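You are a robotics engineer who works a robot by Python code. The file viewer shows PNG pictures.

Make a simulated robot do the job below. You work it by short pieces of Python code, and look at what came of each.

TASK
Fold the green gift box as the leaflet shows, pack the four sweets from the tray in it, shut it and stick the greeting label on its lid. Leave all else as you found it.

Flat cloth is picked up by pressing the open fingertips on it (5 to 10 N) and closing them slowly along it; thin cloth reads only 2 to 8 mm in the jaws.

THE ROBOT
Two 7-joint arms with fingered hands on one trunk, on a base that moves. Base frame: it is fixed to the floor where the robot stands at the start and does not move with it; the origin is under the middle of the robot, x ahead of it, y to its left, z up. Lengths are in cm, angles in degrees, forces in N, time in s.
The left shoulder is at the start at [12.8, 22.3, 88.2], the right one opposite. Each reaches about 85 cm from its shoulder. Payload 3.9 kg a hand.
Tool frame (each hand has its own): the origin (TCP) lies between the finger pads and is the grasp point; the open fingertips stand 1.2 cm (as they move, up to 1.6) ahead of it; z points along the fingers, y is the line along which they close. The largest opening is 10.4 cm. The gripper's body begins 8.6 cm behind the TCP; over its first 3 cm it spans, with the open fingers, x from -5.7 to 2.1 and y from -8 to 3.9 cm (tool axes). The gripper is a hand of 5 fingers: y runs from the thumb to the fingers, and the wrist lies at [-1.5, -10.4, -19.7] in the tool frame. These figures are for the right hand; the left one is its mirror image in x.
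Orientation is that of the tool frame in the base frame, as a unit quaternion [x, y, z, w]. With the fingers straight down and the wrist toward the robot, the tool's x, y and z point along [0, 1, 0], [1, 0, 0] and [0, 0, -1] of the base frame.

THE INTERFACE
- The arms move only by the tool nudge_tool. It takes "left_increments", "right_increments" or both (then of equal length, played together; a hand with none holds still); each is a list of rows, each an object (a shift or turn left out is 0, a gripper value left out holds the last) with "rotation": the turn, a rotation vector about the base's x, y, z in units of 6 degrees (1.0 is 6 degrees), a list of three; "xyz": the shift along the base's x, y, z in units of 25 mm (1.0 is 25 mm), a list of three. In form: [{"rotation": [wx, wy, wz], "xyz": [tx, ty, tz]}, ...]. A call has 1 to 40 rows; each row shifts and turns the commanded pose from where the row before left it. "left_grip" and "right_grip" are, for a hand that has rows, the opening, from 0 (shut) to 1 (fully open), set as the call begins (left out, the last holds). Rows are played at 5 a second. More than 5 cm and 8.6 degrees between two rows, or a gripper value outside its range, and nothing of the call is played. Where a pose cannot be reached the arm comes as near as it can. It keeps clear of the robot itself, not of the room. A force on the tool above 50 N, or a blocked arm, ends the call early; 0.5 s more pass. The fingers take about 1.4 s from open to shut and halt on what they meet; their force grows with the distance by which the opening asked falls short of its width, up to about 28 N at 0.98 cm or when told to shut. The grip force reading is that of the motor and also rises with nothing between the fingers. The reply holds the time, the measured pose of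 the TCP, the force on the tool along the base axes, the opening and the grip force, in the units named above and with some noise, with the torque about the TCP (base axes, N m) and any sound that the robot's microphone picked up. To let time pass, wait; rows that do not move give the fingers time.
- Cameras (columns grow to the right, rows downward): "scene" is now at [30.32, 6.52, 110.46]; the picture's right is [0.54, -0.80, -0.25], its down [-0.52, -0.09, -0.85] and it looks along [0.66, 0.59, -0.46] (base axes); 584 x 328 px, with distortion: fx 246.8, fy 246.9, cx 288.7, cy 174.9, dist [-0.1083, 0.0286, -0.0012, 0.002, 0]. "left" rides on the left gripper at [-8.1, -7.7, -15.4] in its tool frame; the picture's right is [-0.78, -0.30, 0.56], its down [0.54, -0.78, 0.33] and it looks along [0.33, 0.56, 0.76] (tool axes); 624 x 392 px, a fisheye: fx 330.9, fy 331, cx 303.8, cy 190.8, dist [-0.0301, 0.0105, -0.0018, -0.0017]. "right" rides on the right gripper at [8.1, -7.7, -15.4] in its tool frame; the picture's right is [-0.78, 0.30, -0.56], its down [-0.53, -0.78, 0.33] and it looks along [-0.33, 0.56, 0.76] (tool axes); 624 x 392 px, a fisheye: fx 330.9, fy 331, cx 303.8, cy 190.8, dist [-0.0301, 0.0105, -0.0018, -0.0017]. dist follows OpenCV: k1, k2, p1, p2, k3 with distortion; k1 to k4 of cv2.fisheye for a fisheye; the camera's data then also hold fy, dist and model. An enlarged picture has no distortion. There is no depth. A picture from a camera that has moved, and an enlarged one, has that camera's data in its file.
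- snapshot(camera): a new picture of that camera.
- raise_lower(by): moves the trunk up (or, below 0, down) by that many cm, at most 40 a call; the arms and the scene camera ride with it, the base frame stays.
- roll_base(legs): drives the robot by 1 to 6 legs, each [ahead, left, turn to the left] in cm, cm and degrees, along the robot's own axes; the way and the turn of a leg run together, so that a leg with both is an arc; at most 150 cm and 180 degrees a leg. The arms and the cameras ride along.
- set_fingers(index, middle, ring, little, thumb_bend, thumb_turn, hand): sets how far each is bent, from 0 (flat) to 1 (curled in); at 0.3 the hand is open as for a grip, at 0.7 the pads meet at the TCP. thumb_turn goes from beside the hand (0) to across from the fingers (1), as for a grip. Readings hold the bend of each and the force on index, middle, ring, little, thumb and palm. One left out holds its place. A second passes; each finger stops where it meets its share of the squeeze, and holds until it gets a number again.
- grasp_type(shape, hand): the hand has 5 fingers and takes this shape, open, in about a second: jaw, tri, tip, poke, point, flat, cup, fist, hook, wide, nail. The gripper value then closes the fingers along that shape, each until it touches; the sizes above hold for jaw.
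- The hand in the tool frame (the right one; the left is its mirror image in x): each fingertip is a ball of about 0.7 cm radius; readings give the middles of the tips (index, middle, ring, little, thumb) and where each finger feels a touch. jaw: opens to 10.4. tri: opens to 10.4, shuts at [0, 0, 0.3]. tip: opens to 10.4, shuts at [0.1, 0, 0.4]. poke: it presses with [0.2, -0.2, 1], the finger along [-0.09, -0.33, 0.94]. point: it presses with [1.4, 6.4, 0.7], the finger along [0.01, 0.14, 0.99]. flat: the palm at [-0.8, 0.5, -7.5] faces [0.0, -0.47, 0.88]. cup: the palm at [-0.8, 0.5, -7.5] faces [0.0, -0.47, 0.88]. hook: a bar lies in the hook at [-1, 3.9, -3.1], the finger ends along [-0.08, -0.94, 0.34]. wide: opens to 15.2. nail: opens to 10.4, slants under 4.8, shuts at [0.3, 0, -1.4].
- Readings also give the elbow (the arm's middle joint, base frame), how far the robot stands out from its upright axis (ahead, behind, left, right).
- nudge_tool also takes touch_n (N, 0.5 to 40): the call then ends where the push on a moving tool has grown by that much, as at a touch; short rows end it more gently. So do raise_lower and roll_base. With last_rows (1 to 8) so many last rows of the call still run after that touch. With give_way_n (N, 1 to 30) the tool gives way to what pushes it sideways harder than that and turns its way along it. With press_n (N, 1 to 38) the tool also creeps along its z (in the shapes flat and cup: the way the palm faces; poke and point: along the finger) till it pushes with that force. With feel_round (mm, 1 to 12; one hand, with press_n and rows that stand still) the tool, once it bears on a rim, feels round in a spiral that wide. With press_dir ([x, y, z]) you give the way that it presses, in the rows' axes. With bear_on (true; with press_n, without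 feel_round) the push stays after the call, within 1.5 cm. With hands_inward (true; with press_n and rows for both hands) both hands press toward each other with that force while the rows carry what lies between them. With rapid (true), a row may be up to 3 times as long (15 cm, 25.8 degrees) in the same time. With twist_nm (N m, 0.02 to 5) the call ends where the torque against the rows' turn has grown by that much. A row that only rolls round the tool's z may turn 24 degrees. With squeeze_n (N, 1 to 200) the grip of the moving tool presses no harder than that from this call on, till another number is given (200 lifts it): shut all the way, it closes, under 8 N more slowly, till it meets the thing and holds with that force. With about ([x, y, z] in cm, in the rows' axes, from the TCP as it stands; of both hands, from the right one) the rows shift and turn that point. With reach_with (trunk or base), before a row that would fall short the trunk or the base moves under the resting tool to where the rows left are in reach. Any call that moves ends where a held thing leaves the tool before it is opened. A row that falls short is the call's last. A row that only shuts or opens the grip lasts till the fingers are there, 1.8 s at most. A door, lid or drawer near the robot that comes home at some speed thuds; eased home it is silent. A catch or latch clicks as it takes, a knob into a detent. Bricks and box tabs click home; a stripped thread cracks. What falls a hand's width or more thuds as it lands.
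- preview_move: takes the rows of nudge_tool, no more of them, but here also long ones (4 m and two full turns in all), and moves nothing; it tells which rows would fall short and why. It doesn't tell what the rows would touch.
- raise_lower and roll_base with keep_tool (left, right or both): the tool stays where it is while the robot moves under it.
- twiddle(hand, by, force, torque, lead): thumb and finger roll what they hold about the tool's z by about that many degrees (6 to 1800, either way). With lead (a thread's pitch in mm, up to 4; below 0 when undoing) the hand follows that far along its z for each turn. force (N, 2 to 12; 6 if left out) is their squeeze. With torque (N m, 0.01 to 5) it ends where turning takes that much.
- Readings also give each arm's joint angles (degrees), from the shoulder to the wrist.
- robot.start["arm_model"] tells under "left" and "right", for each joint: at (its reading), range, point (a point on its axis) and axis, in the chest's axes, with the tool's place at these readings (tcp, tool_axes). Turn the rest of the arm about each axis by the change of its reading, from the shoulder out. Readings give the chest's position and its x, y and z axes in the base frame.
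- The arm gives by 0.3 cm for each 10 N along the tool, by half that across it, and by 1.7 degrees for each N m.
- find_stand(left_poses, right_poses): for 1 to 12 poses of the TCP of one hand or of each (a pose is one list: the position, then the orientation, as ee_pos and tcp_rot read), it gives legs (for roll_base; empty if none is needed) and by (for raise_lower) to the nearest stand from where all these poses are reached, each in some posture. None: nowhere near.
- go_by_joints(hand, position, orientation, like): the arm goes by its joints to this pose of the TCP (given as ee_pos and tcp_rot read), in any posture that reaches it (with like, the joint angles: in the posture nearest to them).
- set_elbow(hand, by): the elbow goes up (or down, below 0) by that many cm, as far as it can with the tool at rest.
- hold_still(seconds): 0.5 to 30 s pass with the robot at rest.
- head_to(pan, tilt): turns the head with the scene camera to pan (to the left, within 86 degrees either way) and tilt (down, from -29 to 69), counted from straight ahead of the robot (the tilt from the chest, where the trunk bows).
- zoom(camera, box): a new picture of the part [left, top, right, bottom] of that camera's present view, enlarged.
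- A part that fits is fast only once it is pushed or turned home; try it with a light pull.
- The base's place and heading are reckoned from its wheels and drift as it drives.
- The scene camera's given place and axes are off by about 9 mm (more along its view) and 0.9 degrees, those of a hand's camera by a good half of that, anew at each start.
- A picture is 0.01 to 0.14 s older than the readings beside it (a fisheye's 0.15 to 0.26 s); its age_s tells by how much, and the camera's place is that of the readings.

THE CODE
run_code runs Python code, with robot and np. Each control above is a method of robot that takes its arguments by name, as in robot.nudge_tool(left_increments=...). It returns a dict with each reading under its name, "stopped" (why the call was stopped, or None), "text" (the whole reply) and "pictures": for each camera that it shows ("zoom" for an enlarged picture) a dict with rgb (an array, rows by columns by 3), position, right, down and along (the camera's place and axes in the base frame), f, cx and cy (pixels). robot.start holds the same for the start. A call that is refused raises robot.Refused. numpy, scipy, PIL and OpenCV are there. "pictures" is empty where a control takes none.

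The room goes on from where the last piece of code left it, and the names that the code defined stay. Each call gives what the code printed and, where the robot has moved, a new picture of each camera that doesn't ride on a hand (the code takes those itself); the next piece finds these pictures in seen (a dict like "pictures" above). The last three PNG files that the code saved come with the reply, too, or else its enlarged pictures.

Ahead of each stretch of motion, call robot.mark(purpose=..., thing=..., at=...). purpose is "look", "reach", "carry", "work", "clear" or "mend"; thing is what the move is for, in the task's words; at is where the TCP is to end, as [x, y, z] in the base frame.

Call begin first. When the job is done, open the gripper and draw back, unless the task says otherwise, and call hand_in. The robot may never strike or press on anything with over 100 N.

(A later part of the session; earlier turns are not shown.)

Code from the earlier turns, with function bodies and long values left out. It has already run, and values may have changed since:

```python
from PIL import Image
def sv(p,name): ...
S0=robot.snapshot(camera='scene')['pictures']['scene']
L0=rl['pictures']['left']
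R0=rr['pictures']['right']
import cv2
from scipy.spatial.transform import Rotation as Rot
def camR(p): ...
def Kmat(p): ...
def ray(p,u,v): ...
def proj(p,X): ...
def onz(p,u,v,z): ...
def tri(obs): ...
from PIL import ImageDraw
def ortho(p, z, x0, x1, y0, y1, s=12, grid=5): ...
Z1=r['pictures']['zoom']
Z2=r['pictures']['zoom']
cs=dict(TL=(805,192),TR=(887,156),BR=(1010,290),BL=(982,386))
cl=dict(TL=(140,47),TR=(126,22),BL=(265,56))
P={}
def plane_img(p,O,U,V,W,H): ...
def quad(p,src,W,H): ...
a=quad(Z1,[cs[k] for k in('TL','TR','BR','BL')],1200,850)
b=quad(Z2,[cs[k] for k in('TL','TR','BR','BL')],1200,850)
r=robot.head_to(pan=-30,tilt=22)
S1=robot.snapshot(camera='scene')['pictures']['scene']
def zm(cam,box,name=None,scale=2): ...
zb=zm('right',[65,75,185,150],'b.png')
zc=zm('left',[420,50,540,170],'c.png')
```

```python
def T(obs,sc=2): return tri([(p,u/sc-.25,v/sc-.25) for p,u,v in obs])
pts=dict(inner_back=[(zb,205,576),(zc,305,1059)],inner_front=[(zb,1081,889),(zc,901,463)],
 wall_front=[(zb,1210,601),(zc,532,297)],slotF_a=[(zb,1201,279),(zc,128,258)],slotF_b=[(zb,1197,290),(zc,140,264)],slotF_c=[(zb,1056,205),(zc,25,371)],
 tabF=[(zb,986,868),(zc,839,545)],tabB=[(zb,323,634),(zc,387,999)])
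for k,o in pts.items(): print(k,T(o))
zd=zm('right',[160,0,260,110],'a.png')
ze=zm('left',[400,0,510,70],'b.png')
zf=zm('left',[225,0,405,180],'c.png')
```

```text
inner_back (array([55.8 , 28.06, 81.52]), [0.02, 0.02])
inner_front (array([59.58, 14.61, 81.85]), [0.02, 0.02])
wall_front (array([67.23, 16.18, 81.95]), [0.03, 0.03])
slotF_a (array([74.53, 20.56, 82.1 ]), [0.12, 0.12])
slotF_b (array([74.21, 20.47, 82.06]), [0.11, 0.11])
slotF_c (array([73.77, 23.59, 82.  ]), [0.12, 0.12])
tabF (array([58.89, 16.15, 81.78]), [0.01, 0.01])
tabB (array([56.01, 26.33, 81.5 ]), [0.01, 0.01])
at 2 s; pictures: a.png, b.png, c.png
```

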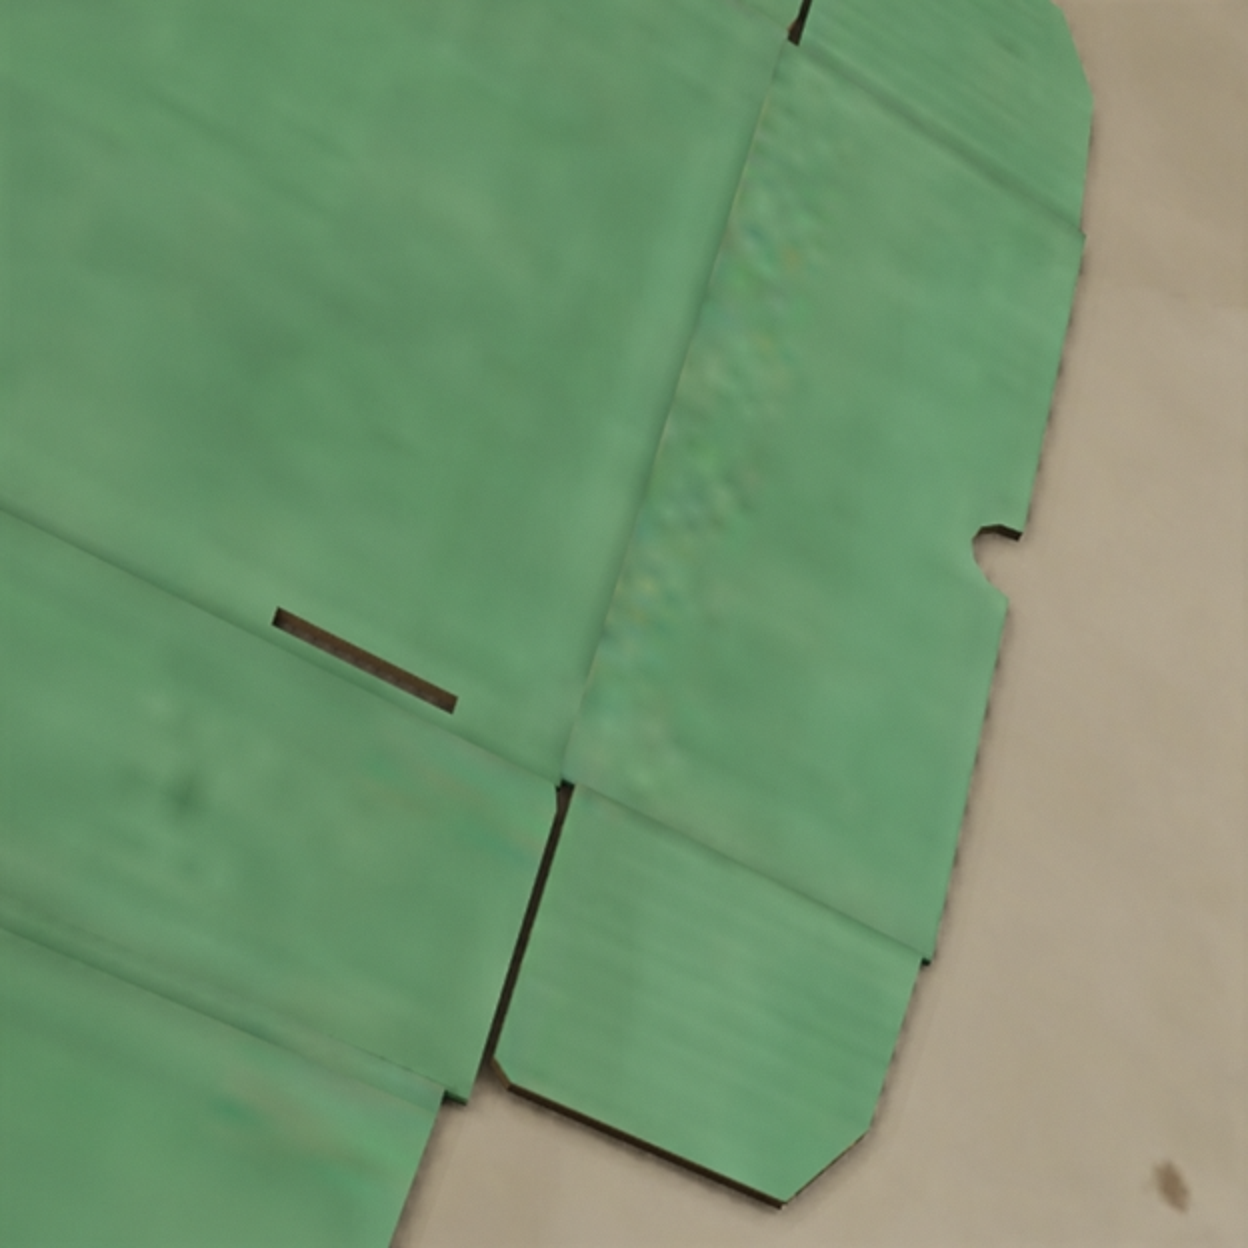

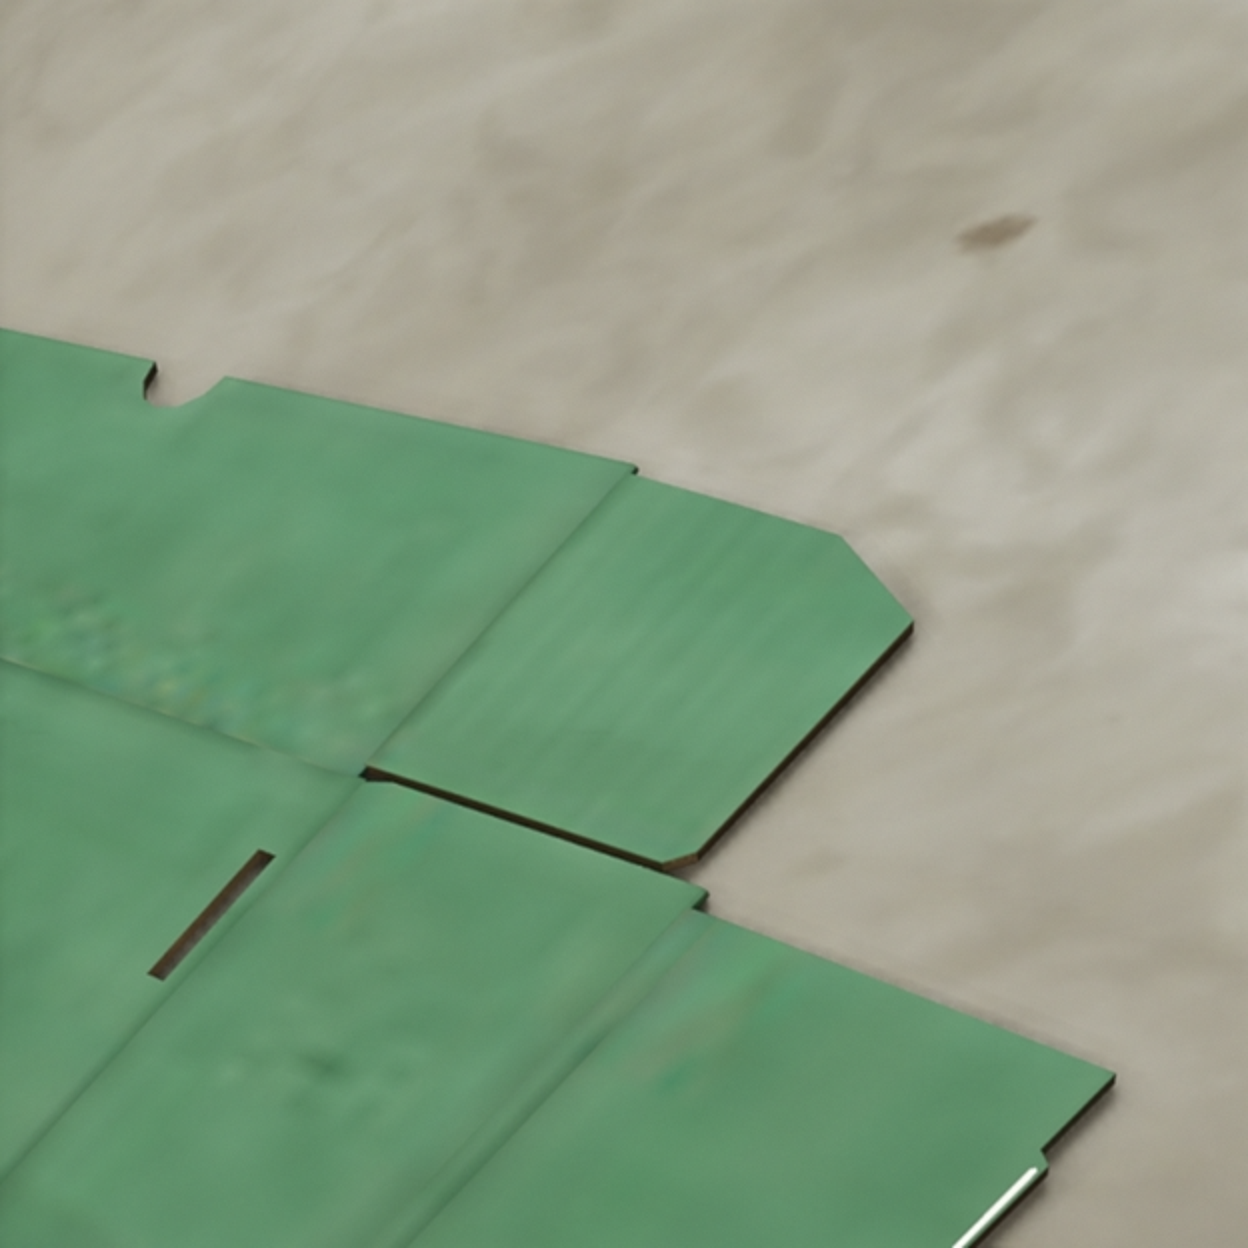

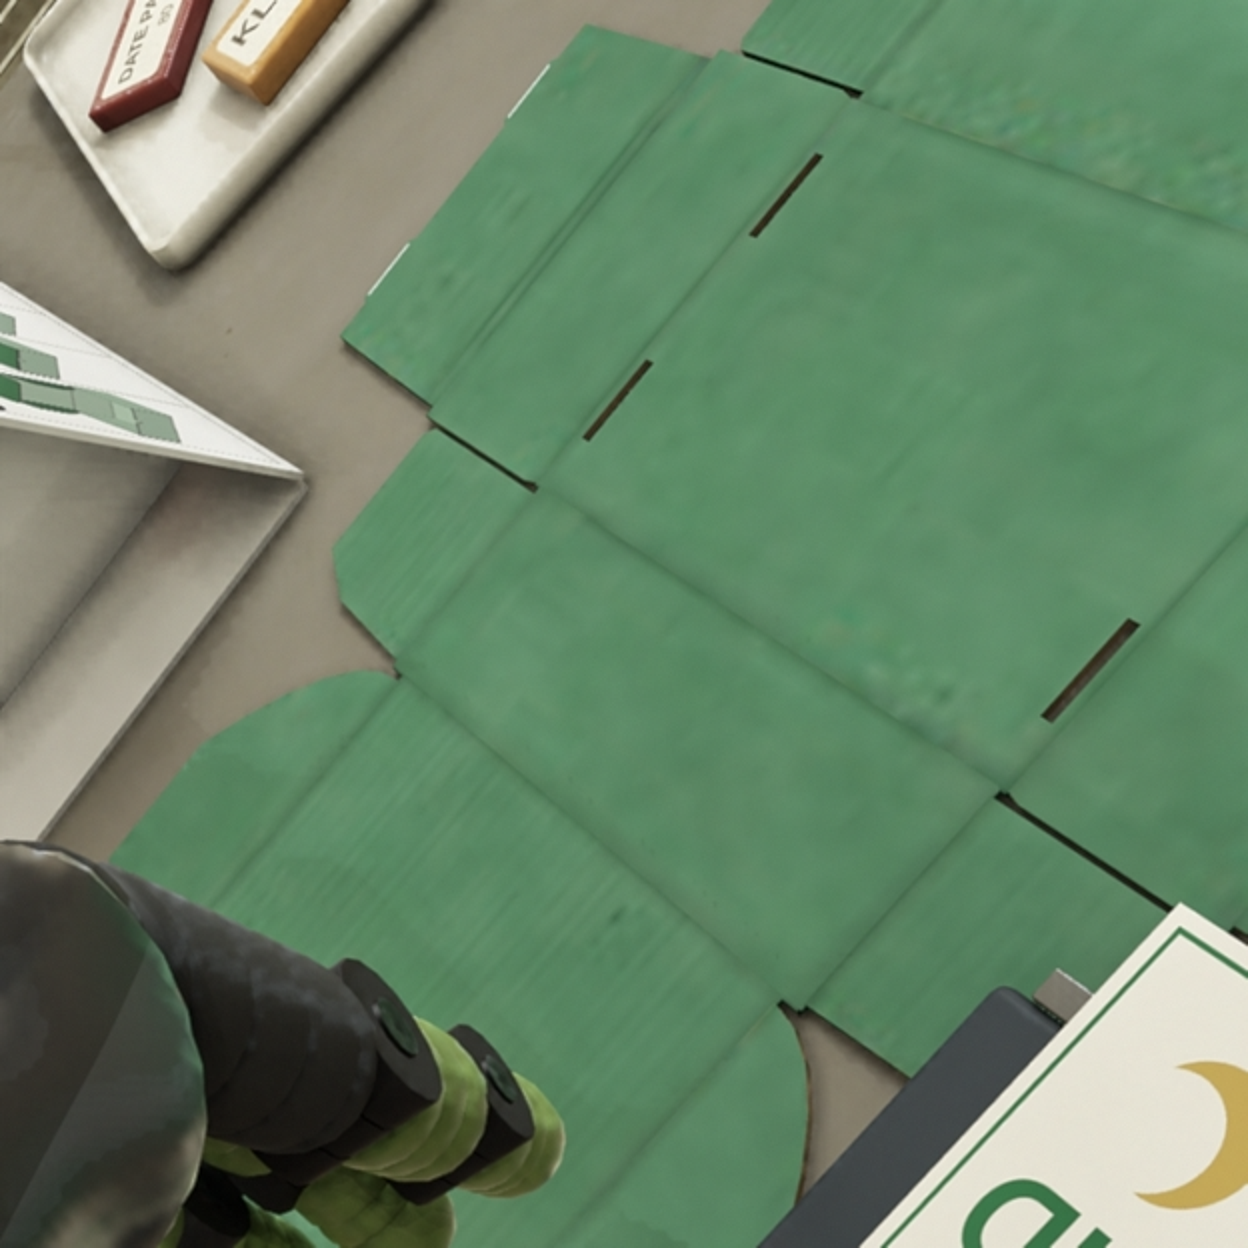

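```python
pts=dict(ear_corner=[(zd,783,1202),(ze,913,623)],ear_c2=[(zd,868,1131),(ze,840,535)],ear_in=[(zd,511,1083),(ze,697,854)],fw_corner=[(zd,932,959),(ze,637,464)],
 stain=[(zd,1170,1185),(ze,995,233)],notchL=[(zd,1008,598),(ze,226,377)],notchR=[(zd,1023,533),(ze,156,361)],slot_a=[(zd,458,698),(ze,260,850)],slot_c=[(zd,278,608),(ze,148,972)],sidew=[(zd,467,1100),(ze,707,892)],basec=[(zd,562,779),(ze,362,770)])
for k,o in pts.items(): print(k,T(o))
print(robot.start['text'])
```

```text
ear_corner (array([69.31, 11.09, 82.16]), [0.06, 0.06])
ear_c2 (array([71.9 , 10.6 , 82.24]), [0.09, 0.09])
ear_in (array([68.04, 15.83, 81.97]), [0.05, 0.05])
fw_corner (array([76.42, 11.47, 82.35]), [0.11, 0.11])
stain (array([75.5 ,  5.35, 82.32]), [0.1, 0.1])
notchL (array([86.19, 14.47, 82.53]), [0.17, 0.17])
notchR (array([88.18, 15.05, 82.55]), [0.19, 0.19])
slot_a (array([74.57, 20.58, 82.09]), [0.11, 0.11])
slot_c (array([73.72, 23.57, 82.07]), [0.13, 0.13])
sidew (array([67.21, 16.18, 81.95]), [0.06, 0.06])
basec (array([74.38, 18.41, 82.29]), [0.14, 0.14])
t: 0.0
left_ee_pos: [44.34, 40.9, 105.8]
left_tcp_rot: [0.707, 0.707, -0.002, 0.0]
left_force: [-0.6, -0.2, -0.1]
left_moment: [0.02, 0.0, -0.02]
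left_gripper_width: 10.36
left_finger_force: 0.0
left_shape: jaw
left_bend: [0.3, 0.3, 0.3, 0.3, 0.3, 0.97]
left_finger forces: [0.1, 0.0, 0.0, 0.1, 0.0, 0.0]
left_fingertips: [[-0.62, 5.83, 0.29], [1.04, 5.94, 0.38], [2.8, 6.02, -0.01], [4.3, 5.71, -1.9], [-0.05, -5.96, 0.15]]
left_joint angles: [167.0, 68.4, -78.8, 91.2, 96.6, -115.0, 24.8]
left_elbow: [20.95, 51.79, 99.58]
right_ee_pos: [43.62, 1.62, 107.17]
right_tcp_rot: [0.708, 0.707, -0.002, 0.001]
right_force: [0.3, 0.0, 0.6]
right_moment: [0.0, 0.01, -0.03]
right_gripper_width: 10.38
right_finger_force: 0.1
right_shape: jaw
right_bend: [0.3, 0.3, 0.3, 0.3, 0.3, 0.97]
right_finger forces: [0.0, 0.1, 0.0, 0.0, 0.0, 0.0]
right_fingertips: [[0.63, 5.85, 0.35], [-1.16, 5.91, 0.38], [-2.84, 5.92, 0.0], [-4.3, 5.72, -1.91], [-0.07, -5.89, 0.22]]
right_joint angles: [160.1, 10.8, -66.6, 86.7, -82.7, 115.1, -100.8]
right_elbow: [35.23, -26.63, 111.75]
trunk travel left (down, up): [-4.0, 35.2]
robot x, y, heading: [0.02, 0.08, -0.0]
stands out: [52.0, 45.9, 58.8, 33.5]
chest position: [9.35, 0.2, 90.36]
chest axes: [[0.9062, -0.0008, -0.4229], [0.0, 1.0, -0.0019], [0.4229, 0.0018, 0.9062]]
head pan, tilt: [36.8, 8.1]
at 2 s; pictures: none, as the robot has not moved
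```

```python
za=zm('left',[320,295,385,360],'a.png',1.5)
zb=zm('left',[225,120,320,215],'b.png',1.5)
zc=zm('right',[300,135,400,215],'c.png',1.5)
```

```text
at 2 s; pictures: a.png, b.png, c.png
```

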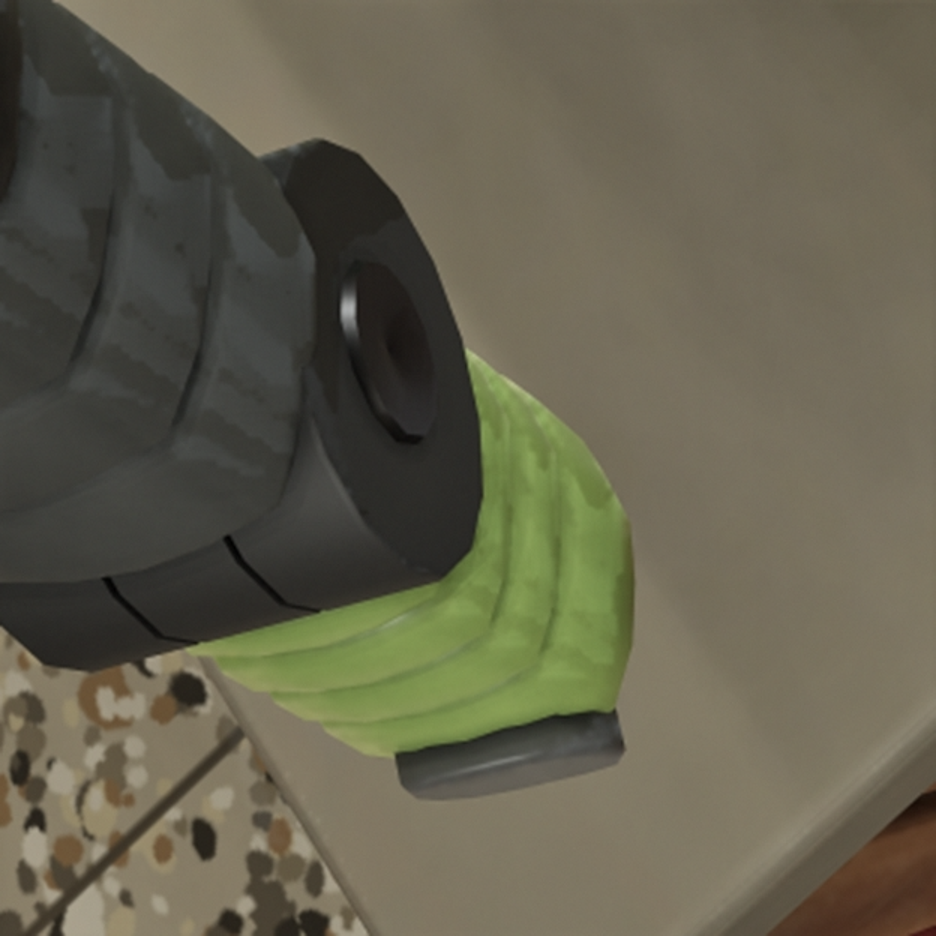

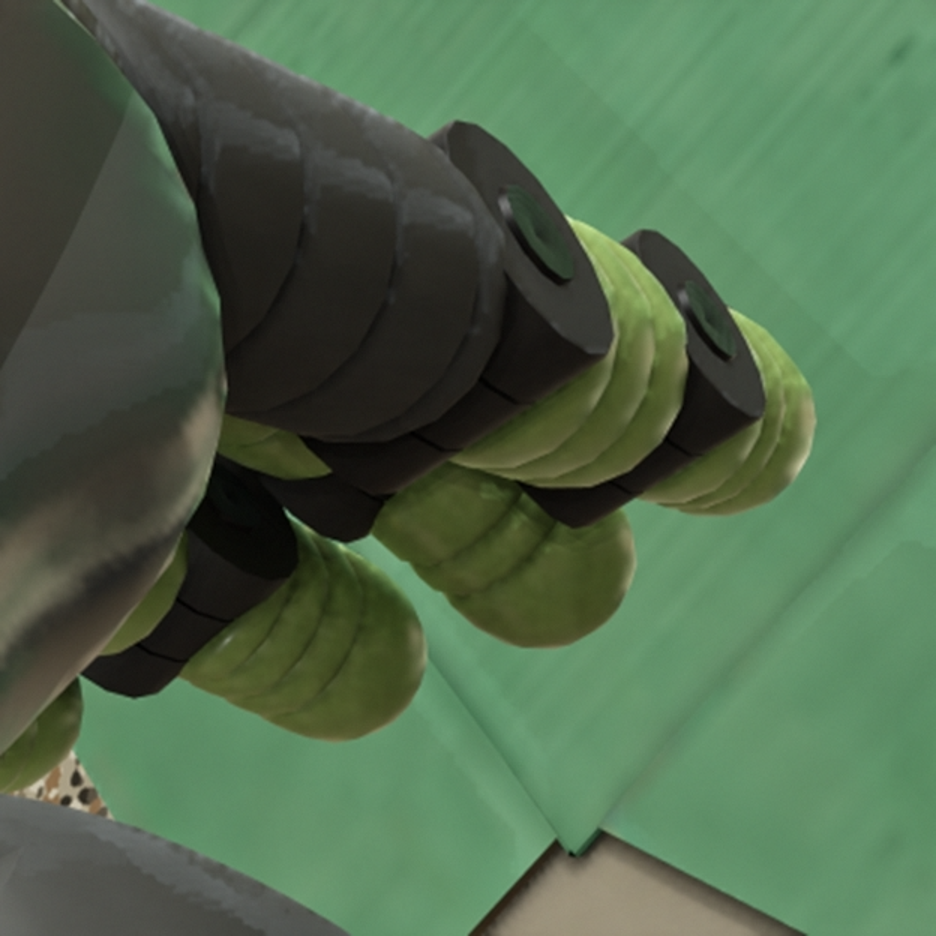

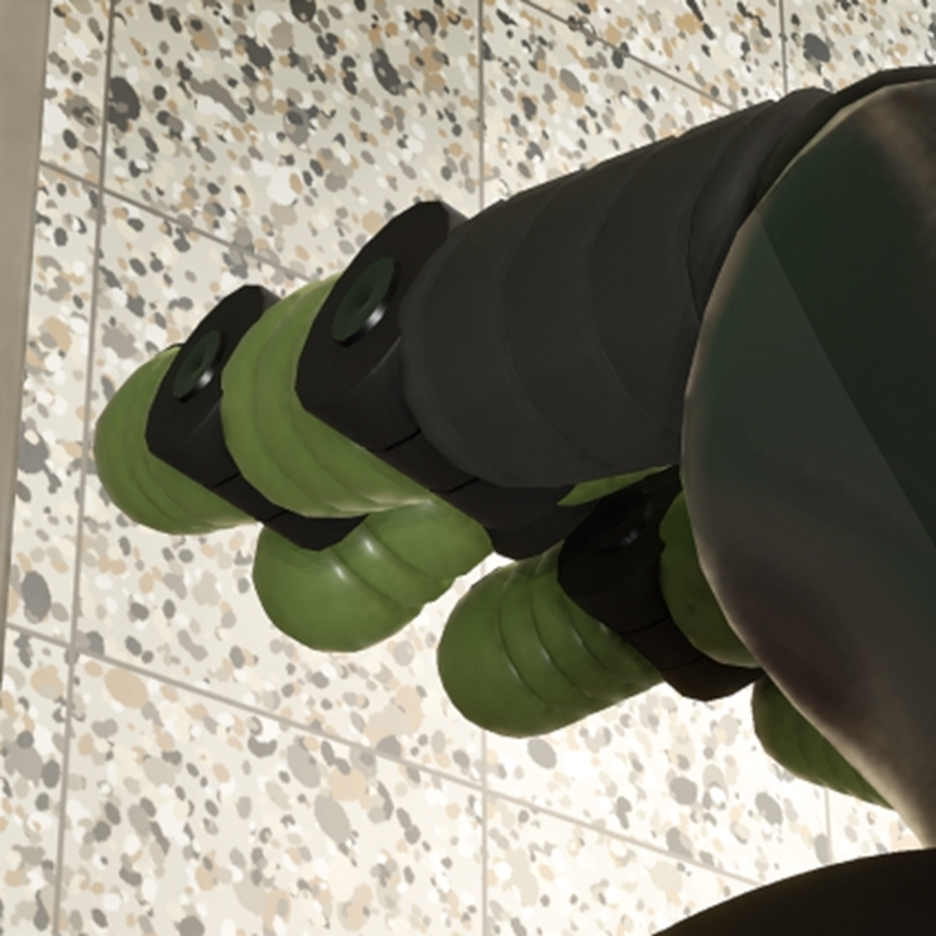

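```python
robot.mark(purpose='reach',thing='green gift box',at=[44,2,132])
r=robot.raise_lower(by=25)
print(r['text'])
```

```text
t: 5.5
left_ee_pos: [44.4, 41.19, 130.87]
left_tcp_rot: [0.707, 0.707, 0.0, -0.001]
left_force: [0.6, -0.3, -0.3]
left_moment: [0.02, 0.01, -0.05]
left_gripper_width: 10.36
left_finger_force: 0.1
left_shape: jaw
left_bend: [0.3, 0.3, 0.3, 0.3, 0.3, 0.97]
left_finger forces: [0.1, 0.0, 0.0, 0.1, 0.0, 0.0]
left_fingertips: [[-0.62, 5.83, 0.29], [1.04, 5.94, 0.38], [2.8, 6.02, -0.01], [4.3, 5.71, -1.9], [-0.05, -5.96, 0.15]]
left_joint angles: [111.0, 58.2, -48.8, 83.0, 76.3, -113.7, 18.3]
left_elbow: [19.49, 49.06, 124.55]
right_ee_pos: [43.81, 1.51, 132.1]
right_tcp_rot: [0.708, 0.707, 0.0, 0.001]
right_force: [-0.3, -0.5, 0.0]
right_moment: [0.0, 0.02, 0.02]
right_gripper_width: 10.38
right_finger_force: 0.1
right_shape: jaw
right_bend: [0.3, 0.3, 0.3, 0.3, 0.3, 0.97]
right_finger forces: [0.0, 0.0, 0.0, 0.1, 0.1, 0.0]
right_fingertips: [[0.63, 5.85, 0.35], [-1.16, 5.91, 0.38], [-2.84, 5.92, 0.0], [-4.3, 5.72, -1.91], [-0.07, -5.89, 0.22]]
right_joint angles: [130.4, 11.0, -75.8, 79.2, -91.7, 104.3, -111.7]
right_elbow: [27.52, -26.92, 137.62]
trunk travel left (down, up): [-29.0, 10.2]
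robot x, y, heading: [0.02, 0.08, -0.0]
stands out: [52.0, 37.4, 56.9, 33.5]
chest position: [-1.76, 0.16, 117.78]
chest axes: [[0.9992, -0.0001, -0.0409], [0.0, 1.0, -0.0019], [0.0409, 0.0019, 0.9992]]
head pan, tilt: [-30.1, 22.0]
at 5 s; pictures: scene
```

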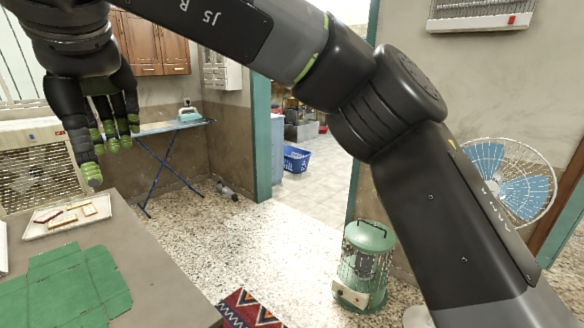

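```python
robot.mark(purpose='reach',thing='green gift box',at=[90,5,132])
r=robot.roll_base(legs=[[20,-57,30]])
print(r['stopped'],r['robot x, y, heading'],r['stands out'])
```

```text
None [33.89, -52.2, 29.7] [52.1, 37.4, 56.8, 33.6]
at 9 s; pictures: scene
```

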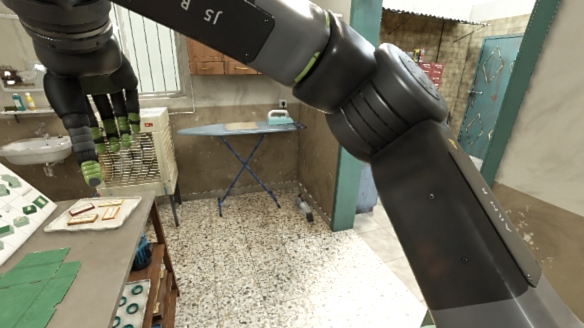

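```python
th=np.radians(16.3); C0=np.array([55.5,-10.2])
def R2(a): return np.array([[np.cos(a),-np.sin(a)],[np.sin(a),np.cos(a)]])
def leg(p,q):
    d=R2(-np.radians(p[2]))@(np.array(q[:2])-np.array(p[:2])); a=np.radians(q[2]-p[2])
    k=1 if abs(a)<1e-6 else (a/2)/np.sin(a/2)
    e=k*R2(-a/2)@d; return [float(e[0]),float(e[1]),float(q[2]-p[2])]
def t2b(u,v,h): return list(C0+R2(th)@np.array([u,v]))+[h+16.3]
p0=r['robot x, y, heading']; A=t2b(13,-41.5,30); B=t2b(38.5,-39,90)
legs=[leg(p0,A),leg(A,B)]; print(legs,B)
r=robot.roll_base(legs=legs)
print(r['stopped'],r['robot x, y, heading'],r['stands out'])
r=robot.head_to(pan=0,tilt=44)
print(r['text'])
```

```text
[[39.75984218629262, -23.65635409241178, 16.599999999999998], [15.61901798304941, -21.81694495499052, 60.0]] [np.float64(103.39850538895541), np.float64(-36.82673809358195), 106.3]
None [104.94, -36.28, 107.8] [51.8, 37.9, 56.3, 33.6]
t: 16.5
left_ee_pos: [52.48, -6.78, 130.93]
left_tcp_rot: [-0.154, 0.988, 0.001, -0.001]
left_force: [0.1, 0.5, 0.3]
left_moment: [0.02, -0.01, 0.02]
left_gripper_width: 10.36
left_finger_force: 0.1
left_shape: jaw
left_bend: [0.3, 0.3, 0.3, 0.3, 0.3, 0.97]
left_finger forces: [0.0, 0.0, 0.0, 0.0, 0.0, 0.0]
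left_fingertips: [[-0.62, 5.83, 0.29], [1.04, 5.94, 0.38], [2.8, 6.02, -0.01], [4.3, 5.71, -1.9], [-0.05, -5.96, 0.15]]
left_joint angles: [110.8, 57.4, -49.4, 81.4, 75.5, -113.0, 17.5]
left_elbow: [52.37, -32.62, 124.72]
right_ee_pos: [90.46, 4.74, 132.35]
right_tcp_rot: [-0.155, 0.988, 0.002, -0.002]
right_force: [0.1, 0.2, -0.2]
right_moment: [-0.03, -0.03, -0.02]
right_gripper_width: 10.36
right_finger_force: 0.1
right_shape: jaw
right_bend: [0.3, 0.3, 0.3, 0.3, 0.3, 0.97]
right_finger forces: [0.0, 0.1, 0.0, 0.2, 0.1, 0.0]
right_fingertips: [[0.63, 5.85, 0.35], [-1.16, 5.91, 0.38], [-2.84, 5.92, 0.0], [-4.3, 5.72, -1.91], [-0.07, -5.89, 0.22]]
right_joint angles: [130.0, 10.6, -76.2, 77.6, -92.1, 103.8, -113.1]
right_elbow: [121.93, -2.0, 137.88]
trunk travel left (down, up): [-28.9, 10.3]
robot x, y, heading: [104.95, -36.31, 107.8]
stands out: [51.7, 37.9, 56.4, 33.5]
chest position: [105.85, -38.89, 117.9]
chest axes: [[-0.3061, 0.9515, -0.032], [-0.9519, -0.3063, -0.0003], [-0.0101, 0.0304, 0.9995]]
head pan, tilt: [0.1, 44.0]
at 17 s; pictures: scene
```

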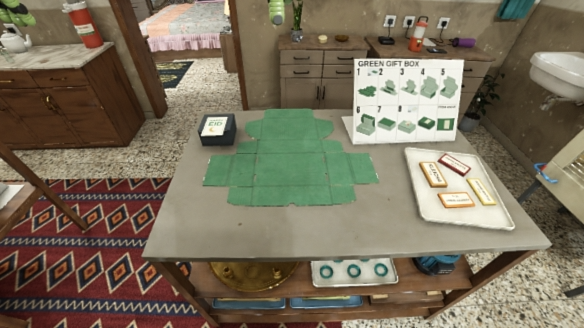

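```python
z1=zm('scene',[350,64,410,104],'a.png',2.5)
z2=zm('scene',[405,64,465,104],'b.png',2.5)
z3=zm('scene',[350,103,410,143],'c.png',2.5)
print(z1['f'])
```

```text
1843.5
at 17 s; pictures: a.png, b.png, c.png
```

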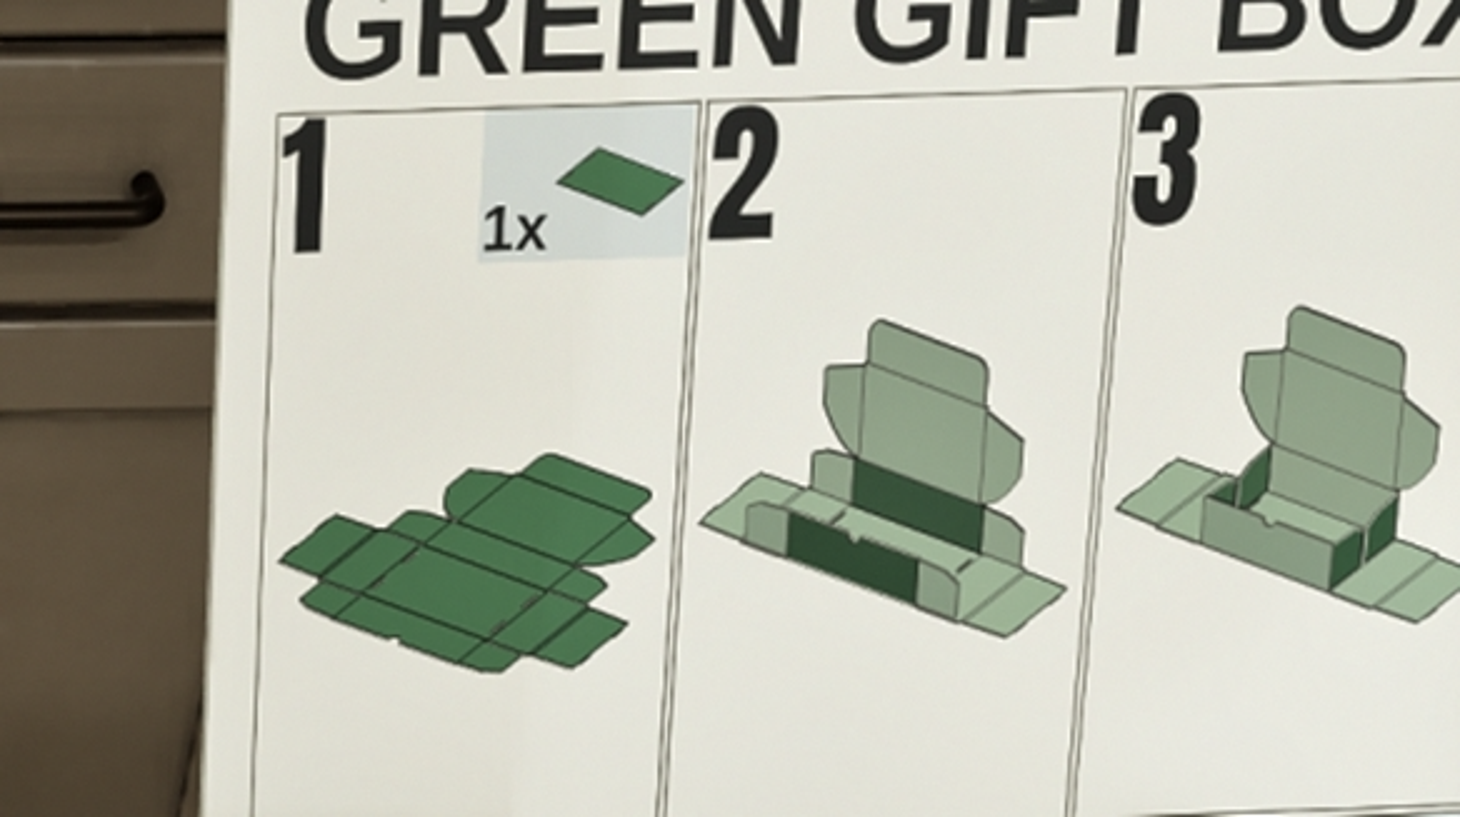

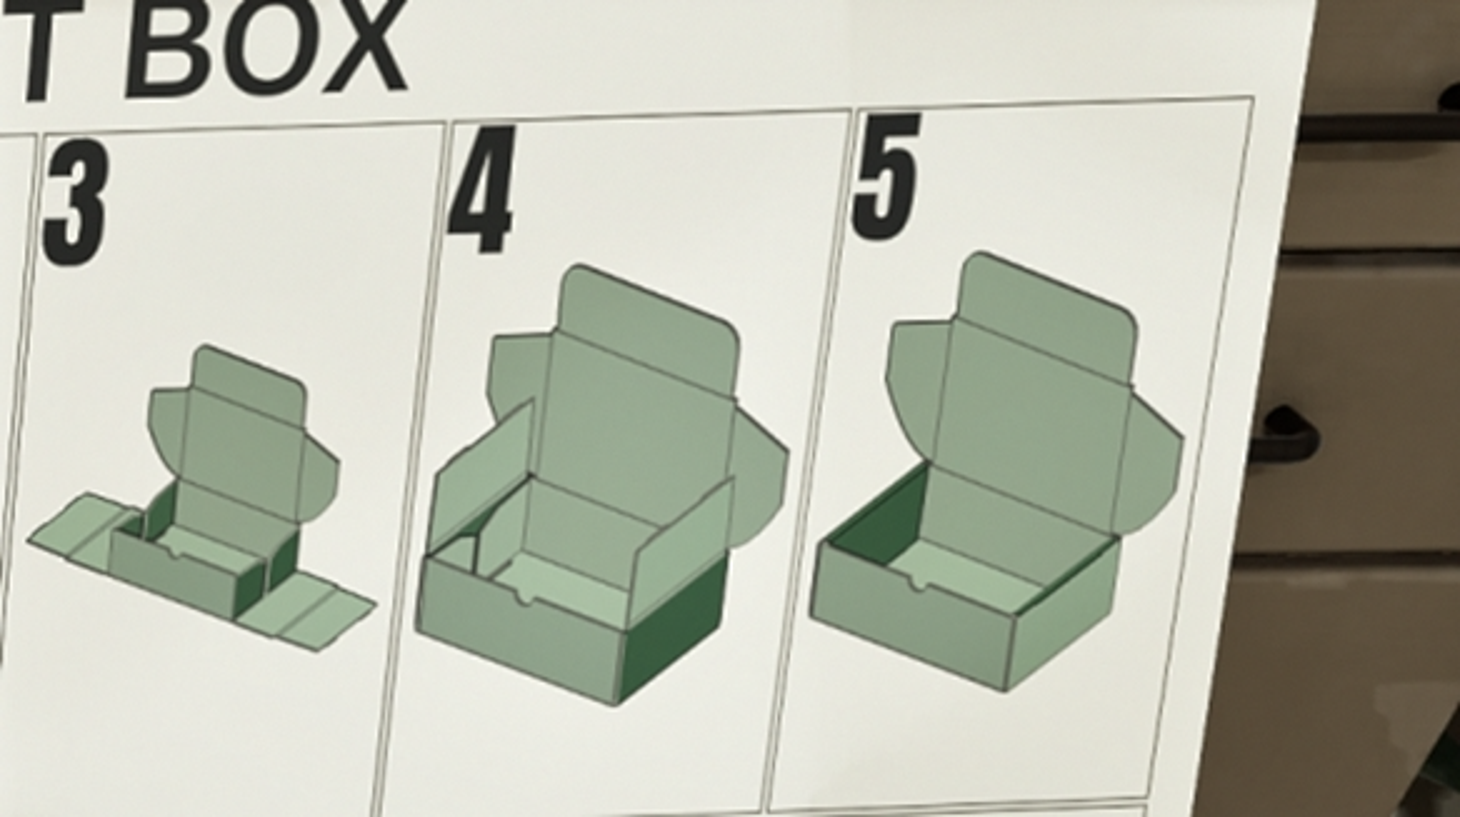

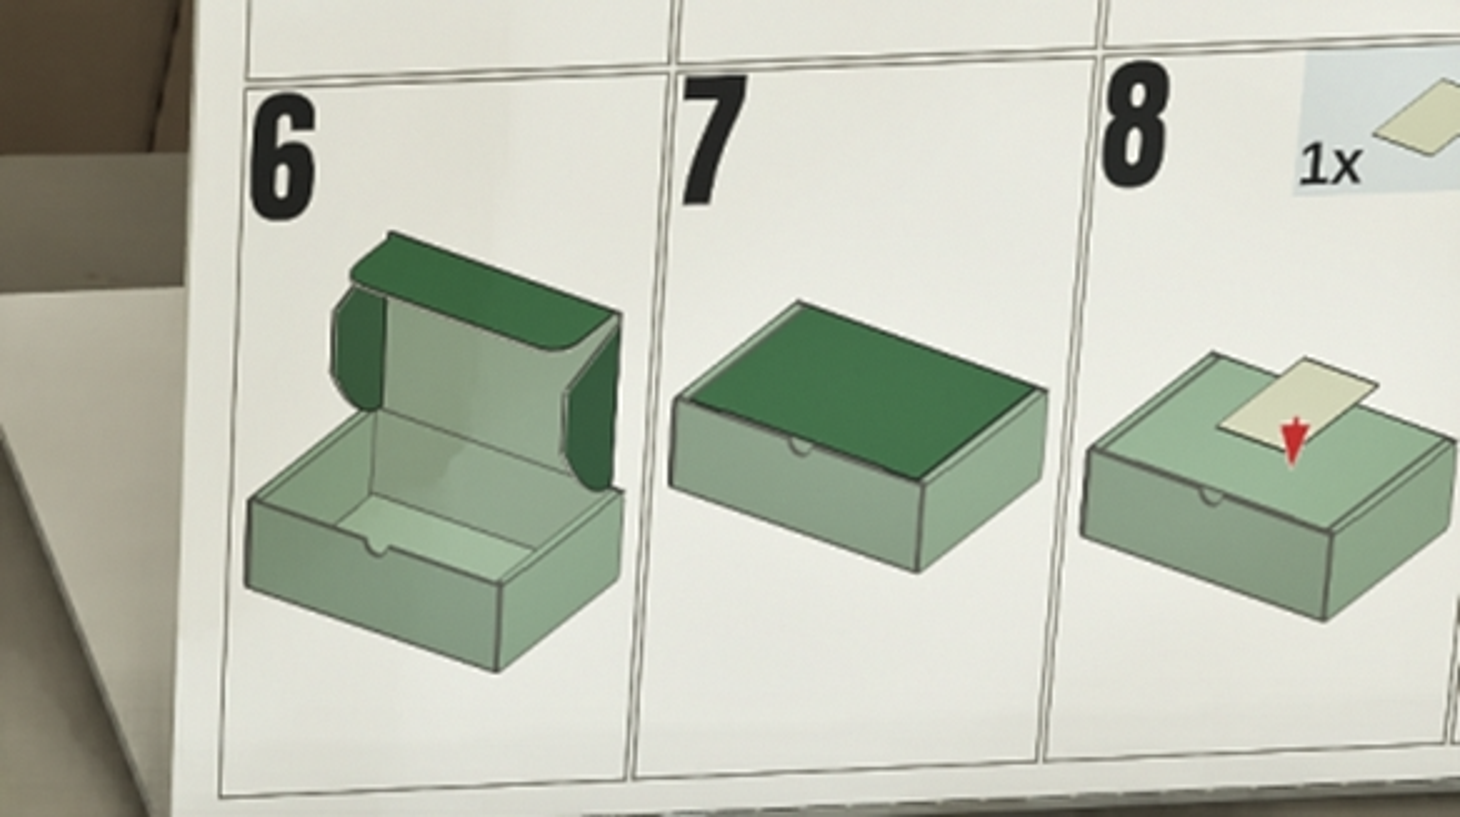

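```python
z4=zm('scene',[398,105,462,143],'a.png',2.5)
L1=robot.snapshot(camera='left')['pictures']['left'];R1=robot.snapshot(camera='right')['pictures']['right'];S2=robot.snapshot(camera='scene')['pictures']['scene']
Image.fromarray(L1['rgb']).resize((1248,784),Image.BICUBIC).save('b.png');Image.fromarray(R1['rgb']).resize((1248,784),Image.BICUBIC).save('c.png')
print({k:v for k,v in S2.items() if k!='rgb'})
```

```text
{'position': array([102.23, -27.65, 138.12]), 'right': array([0.95, 0.31, 0.  ]), 'down': array([ 0.22, -0.68, -0.7 ]), 'along': array([-0.21,  0.66, -0.72]), 'f': 246.8, 'cx': 288.7, 'cy': 174.9, 'fy': 246.9, 'dist': array([-0.11,  0.03, -0.  ,  0.  ,  0.  ]), 'model': 'radial', 'age_s': 0.09}
at 17 s; pictures: a.png, b.png, c.png
```

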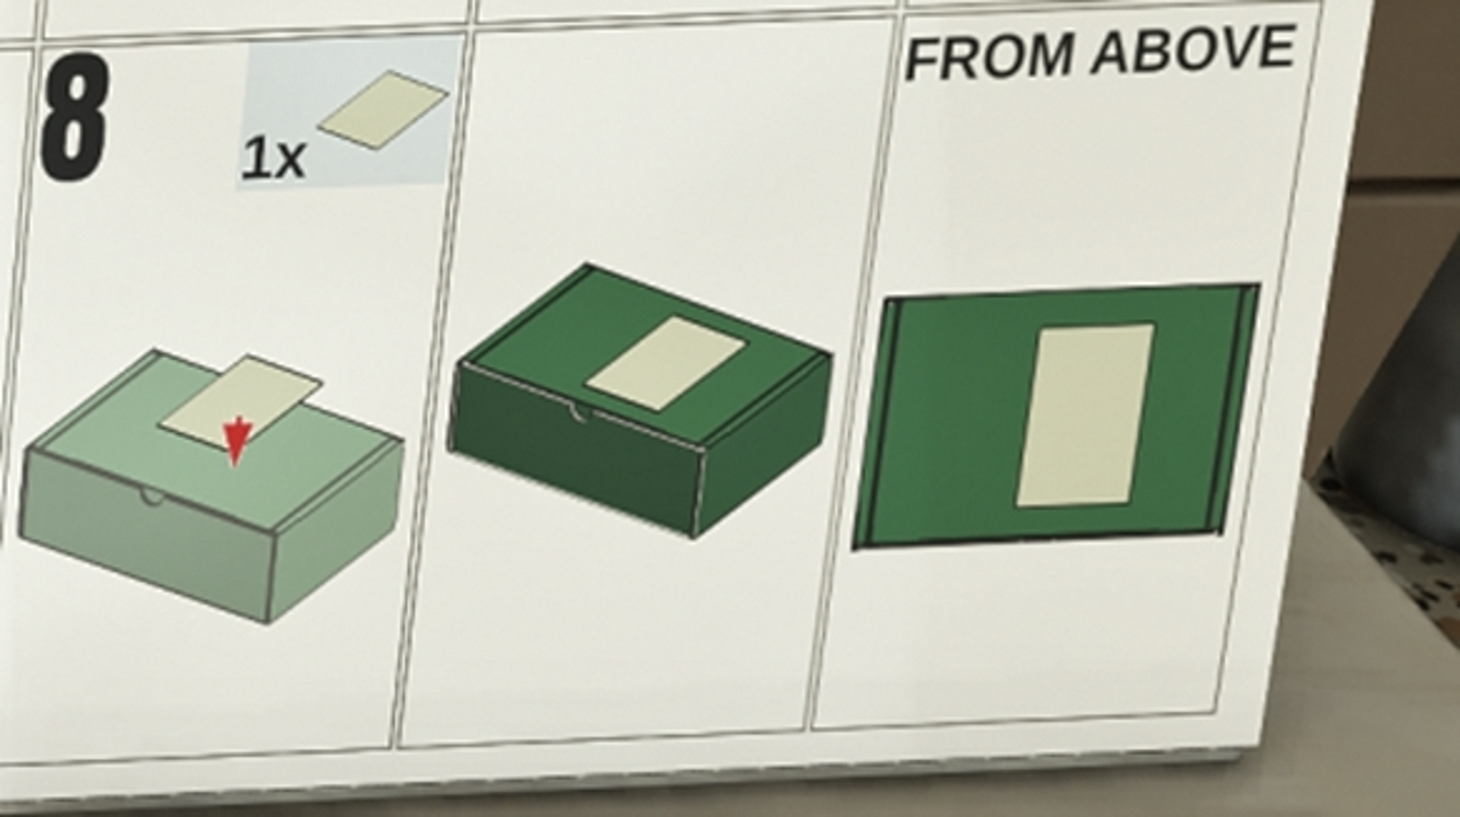

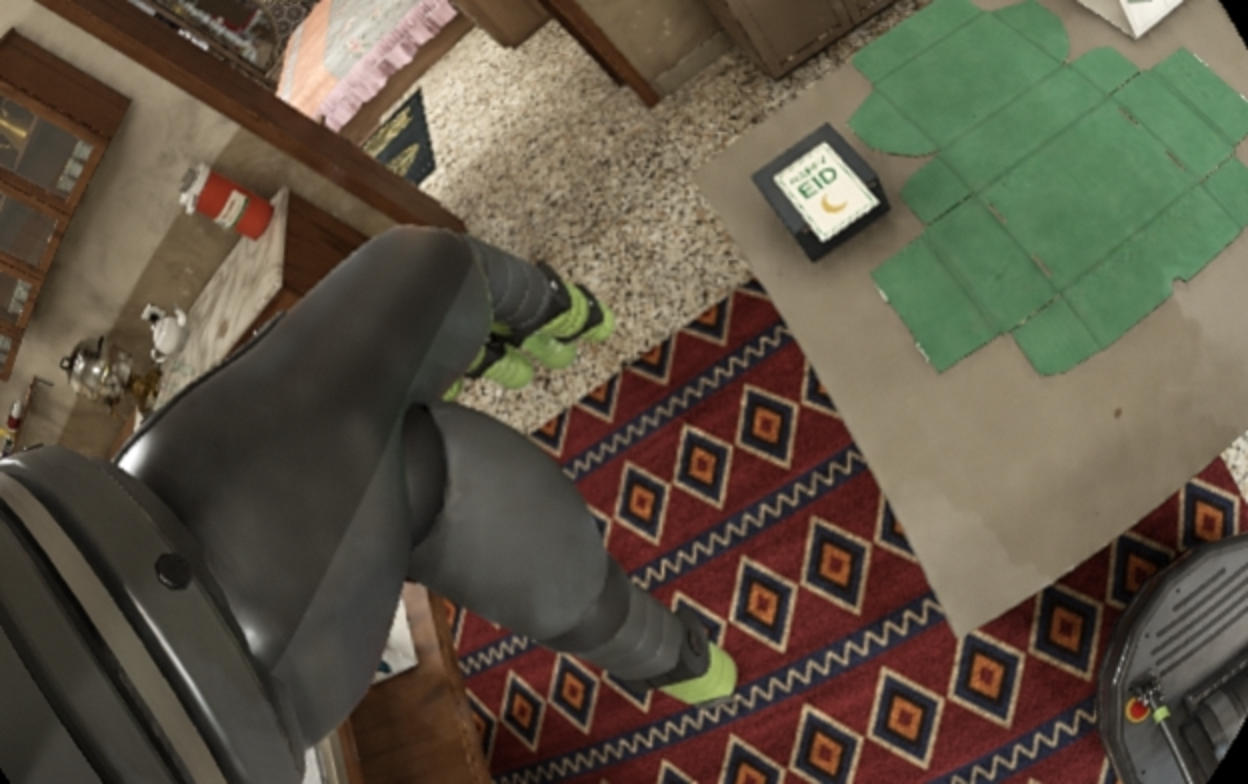

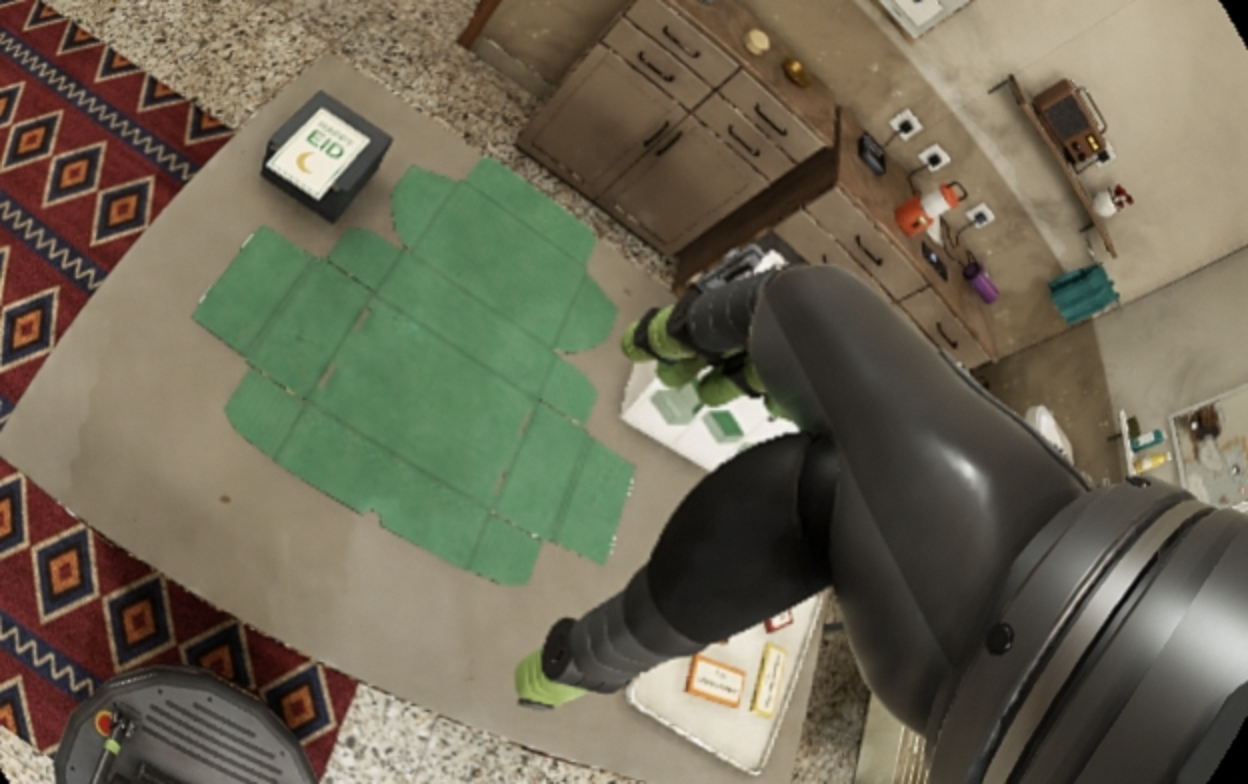

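```python
WO=np.array([104.95,-36.31,0]); WH=107.8
RW=Rot.from_euler('z',WH,degrees=True).as_matrix()   # W->base
def w2b(p): return WO+RW@np.array(p,float)
def b2w(p): return RW.T@(np.array(p,float)-WO)
def picW(p):
    q=dict(p); q['position']=b2w(p['position'])
    for k in('right','down','along'): q[k]=RW.T@np.array(p[k],float)
    return q
CAL={}
def cal(p,cam):
    q=dict(p); q['cam']=cam; q['raw']={k:np.array(p[k],float) for k in('position','right','down','along')}
    if cam in CAL:
        R=camR(p); dt,dr=CAL[cam]; q['position']=p['position']+R.T@dt; Rn=Rot.from_rotvec(dr).as_matrix()@R
        q['right'],q['down'],q['along']=Rn
    return q
def snap(cam): return cal(picW(robot.snapshot(camera=cam)['pictures'][cam]),cam)
def zoomW(cam,box): return cal(picW(robot.zoom(camera=cam,box=[int(round(b)) for b in box])['pictures']['zoom']),cam)
def mosaic(cam,z,x0,x1,y0,y1,s=20,tile=None,full=None):
    full=full or snap(cam); h,w=full['rgb'].shape[:2]
    H=int((x1-x0)*s);W=int((y1-y0)*s)
    X,Y=np.meshgrid(x1-(np.arange(H)+.5)/s,y1-(np.arange(W)+.5)/s,indexing='ij'); P=np.c_[X.ravel(),Y.ravel(),np.full(X.size,z)]
    uv=proj(full,P); ok=(uv[:,0]>0)&(uv[:,0]<w)&(uv[:,1]>0)&(uv[:,1]<h)
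    a0,b0=uv[ok].min(0);a1,b1=uv[ok].max(0); tw,thh=tile or ((110,62) if cam=='scene' else (130,130))
    out=np.zeros((H*W,3),np.uint8); best=np.full(H*W,-1.); pics=[]
    for a in np.arange(a0,a1,tw*.9):
        for b in np.arange(b0,b1,thh*.9):
            a_=min(a,w-tw);b_=min(b,h-thh)
            if not (ok&(uv[:,0]>a_)&(uv[:,0]<a_+tw)&(uv[:,1]>b_)&(uv[:,1]<b_+thh)).any(): continue
            p=zoomW(cam,[a_,b_,a_+tw,b_+thh]); pics.append(p); q=proj(p,P).astype(np.float32); hh,ww=p['rgb'].shape[:2]
            m=np.minimum(np.minimum(q[:,0],ww-1-q[:,0]),np.minimum(q[:,1],hh-1-q[:,1])); sel=(m>best)&(m>0)
            im=cv2.remap(p['rgb'],q[:,0].reshape(H,W),q[:,1].reshape(H,W),cv2.INTER_CUBIC).reshape(-1,3)
            out[sel]=im[sel];best[sel]=m[sel]
    return out.reshape(H,W,3),pics
def gridim(a,x0,x1,y0,y1,s,grid=5):
    im=Image.fromarray(a); d=ImageDraw.Draw(im,'RGBA'); H,W=a.shape[:2]
    for x in np.arange(np.ceil(x0/grid)*grid,x1,grid):
        d.line([(0,(x1-x)*s),(W,(x1-x)*s)],fill=(255,255,0,50)); d.text((2,(x1-x)*s-11),'%g'%x,fill=(255,0,0,255))
    for y in np.arange(np.ceil(y0/grid)*grid,y1,grid):
        d.line([((y1-y)*s,0),((y1-y)*s,H)],fill=(255,255,0,50)); d.text(((y1-y)*s+2,2),'%g'%y,fill=(255,0,0,255))
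    return im
MO={}
for cam,n in(('scene','a'),('left','b'),('right','c')):
    MO[cam]=mosaic(cam,81.6,35,110,-35,40,s=20); gridim(MO[cam][0],35,110,-35,40,20).save(n+'.png'); print(len(MO[cam][1]))
```

```text
10
9
13
at 17 s; pictures: a.png, b.png, c.png
```

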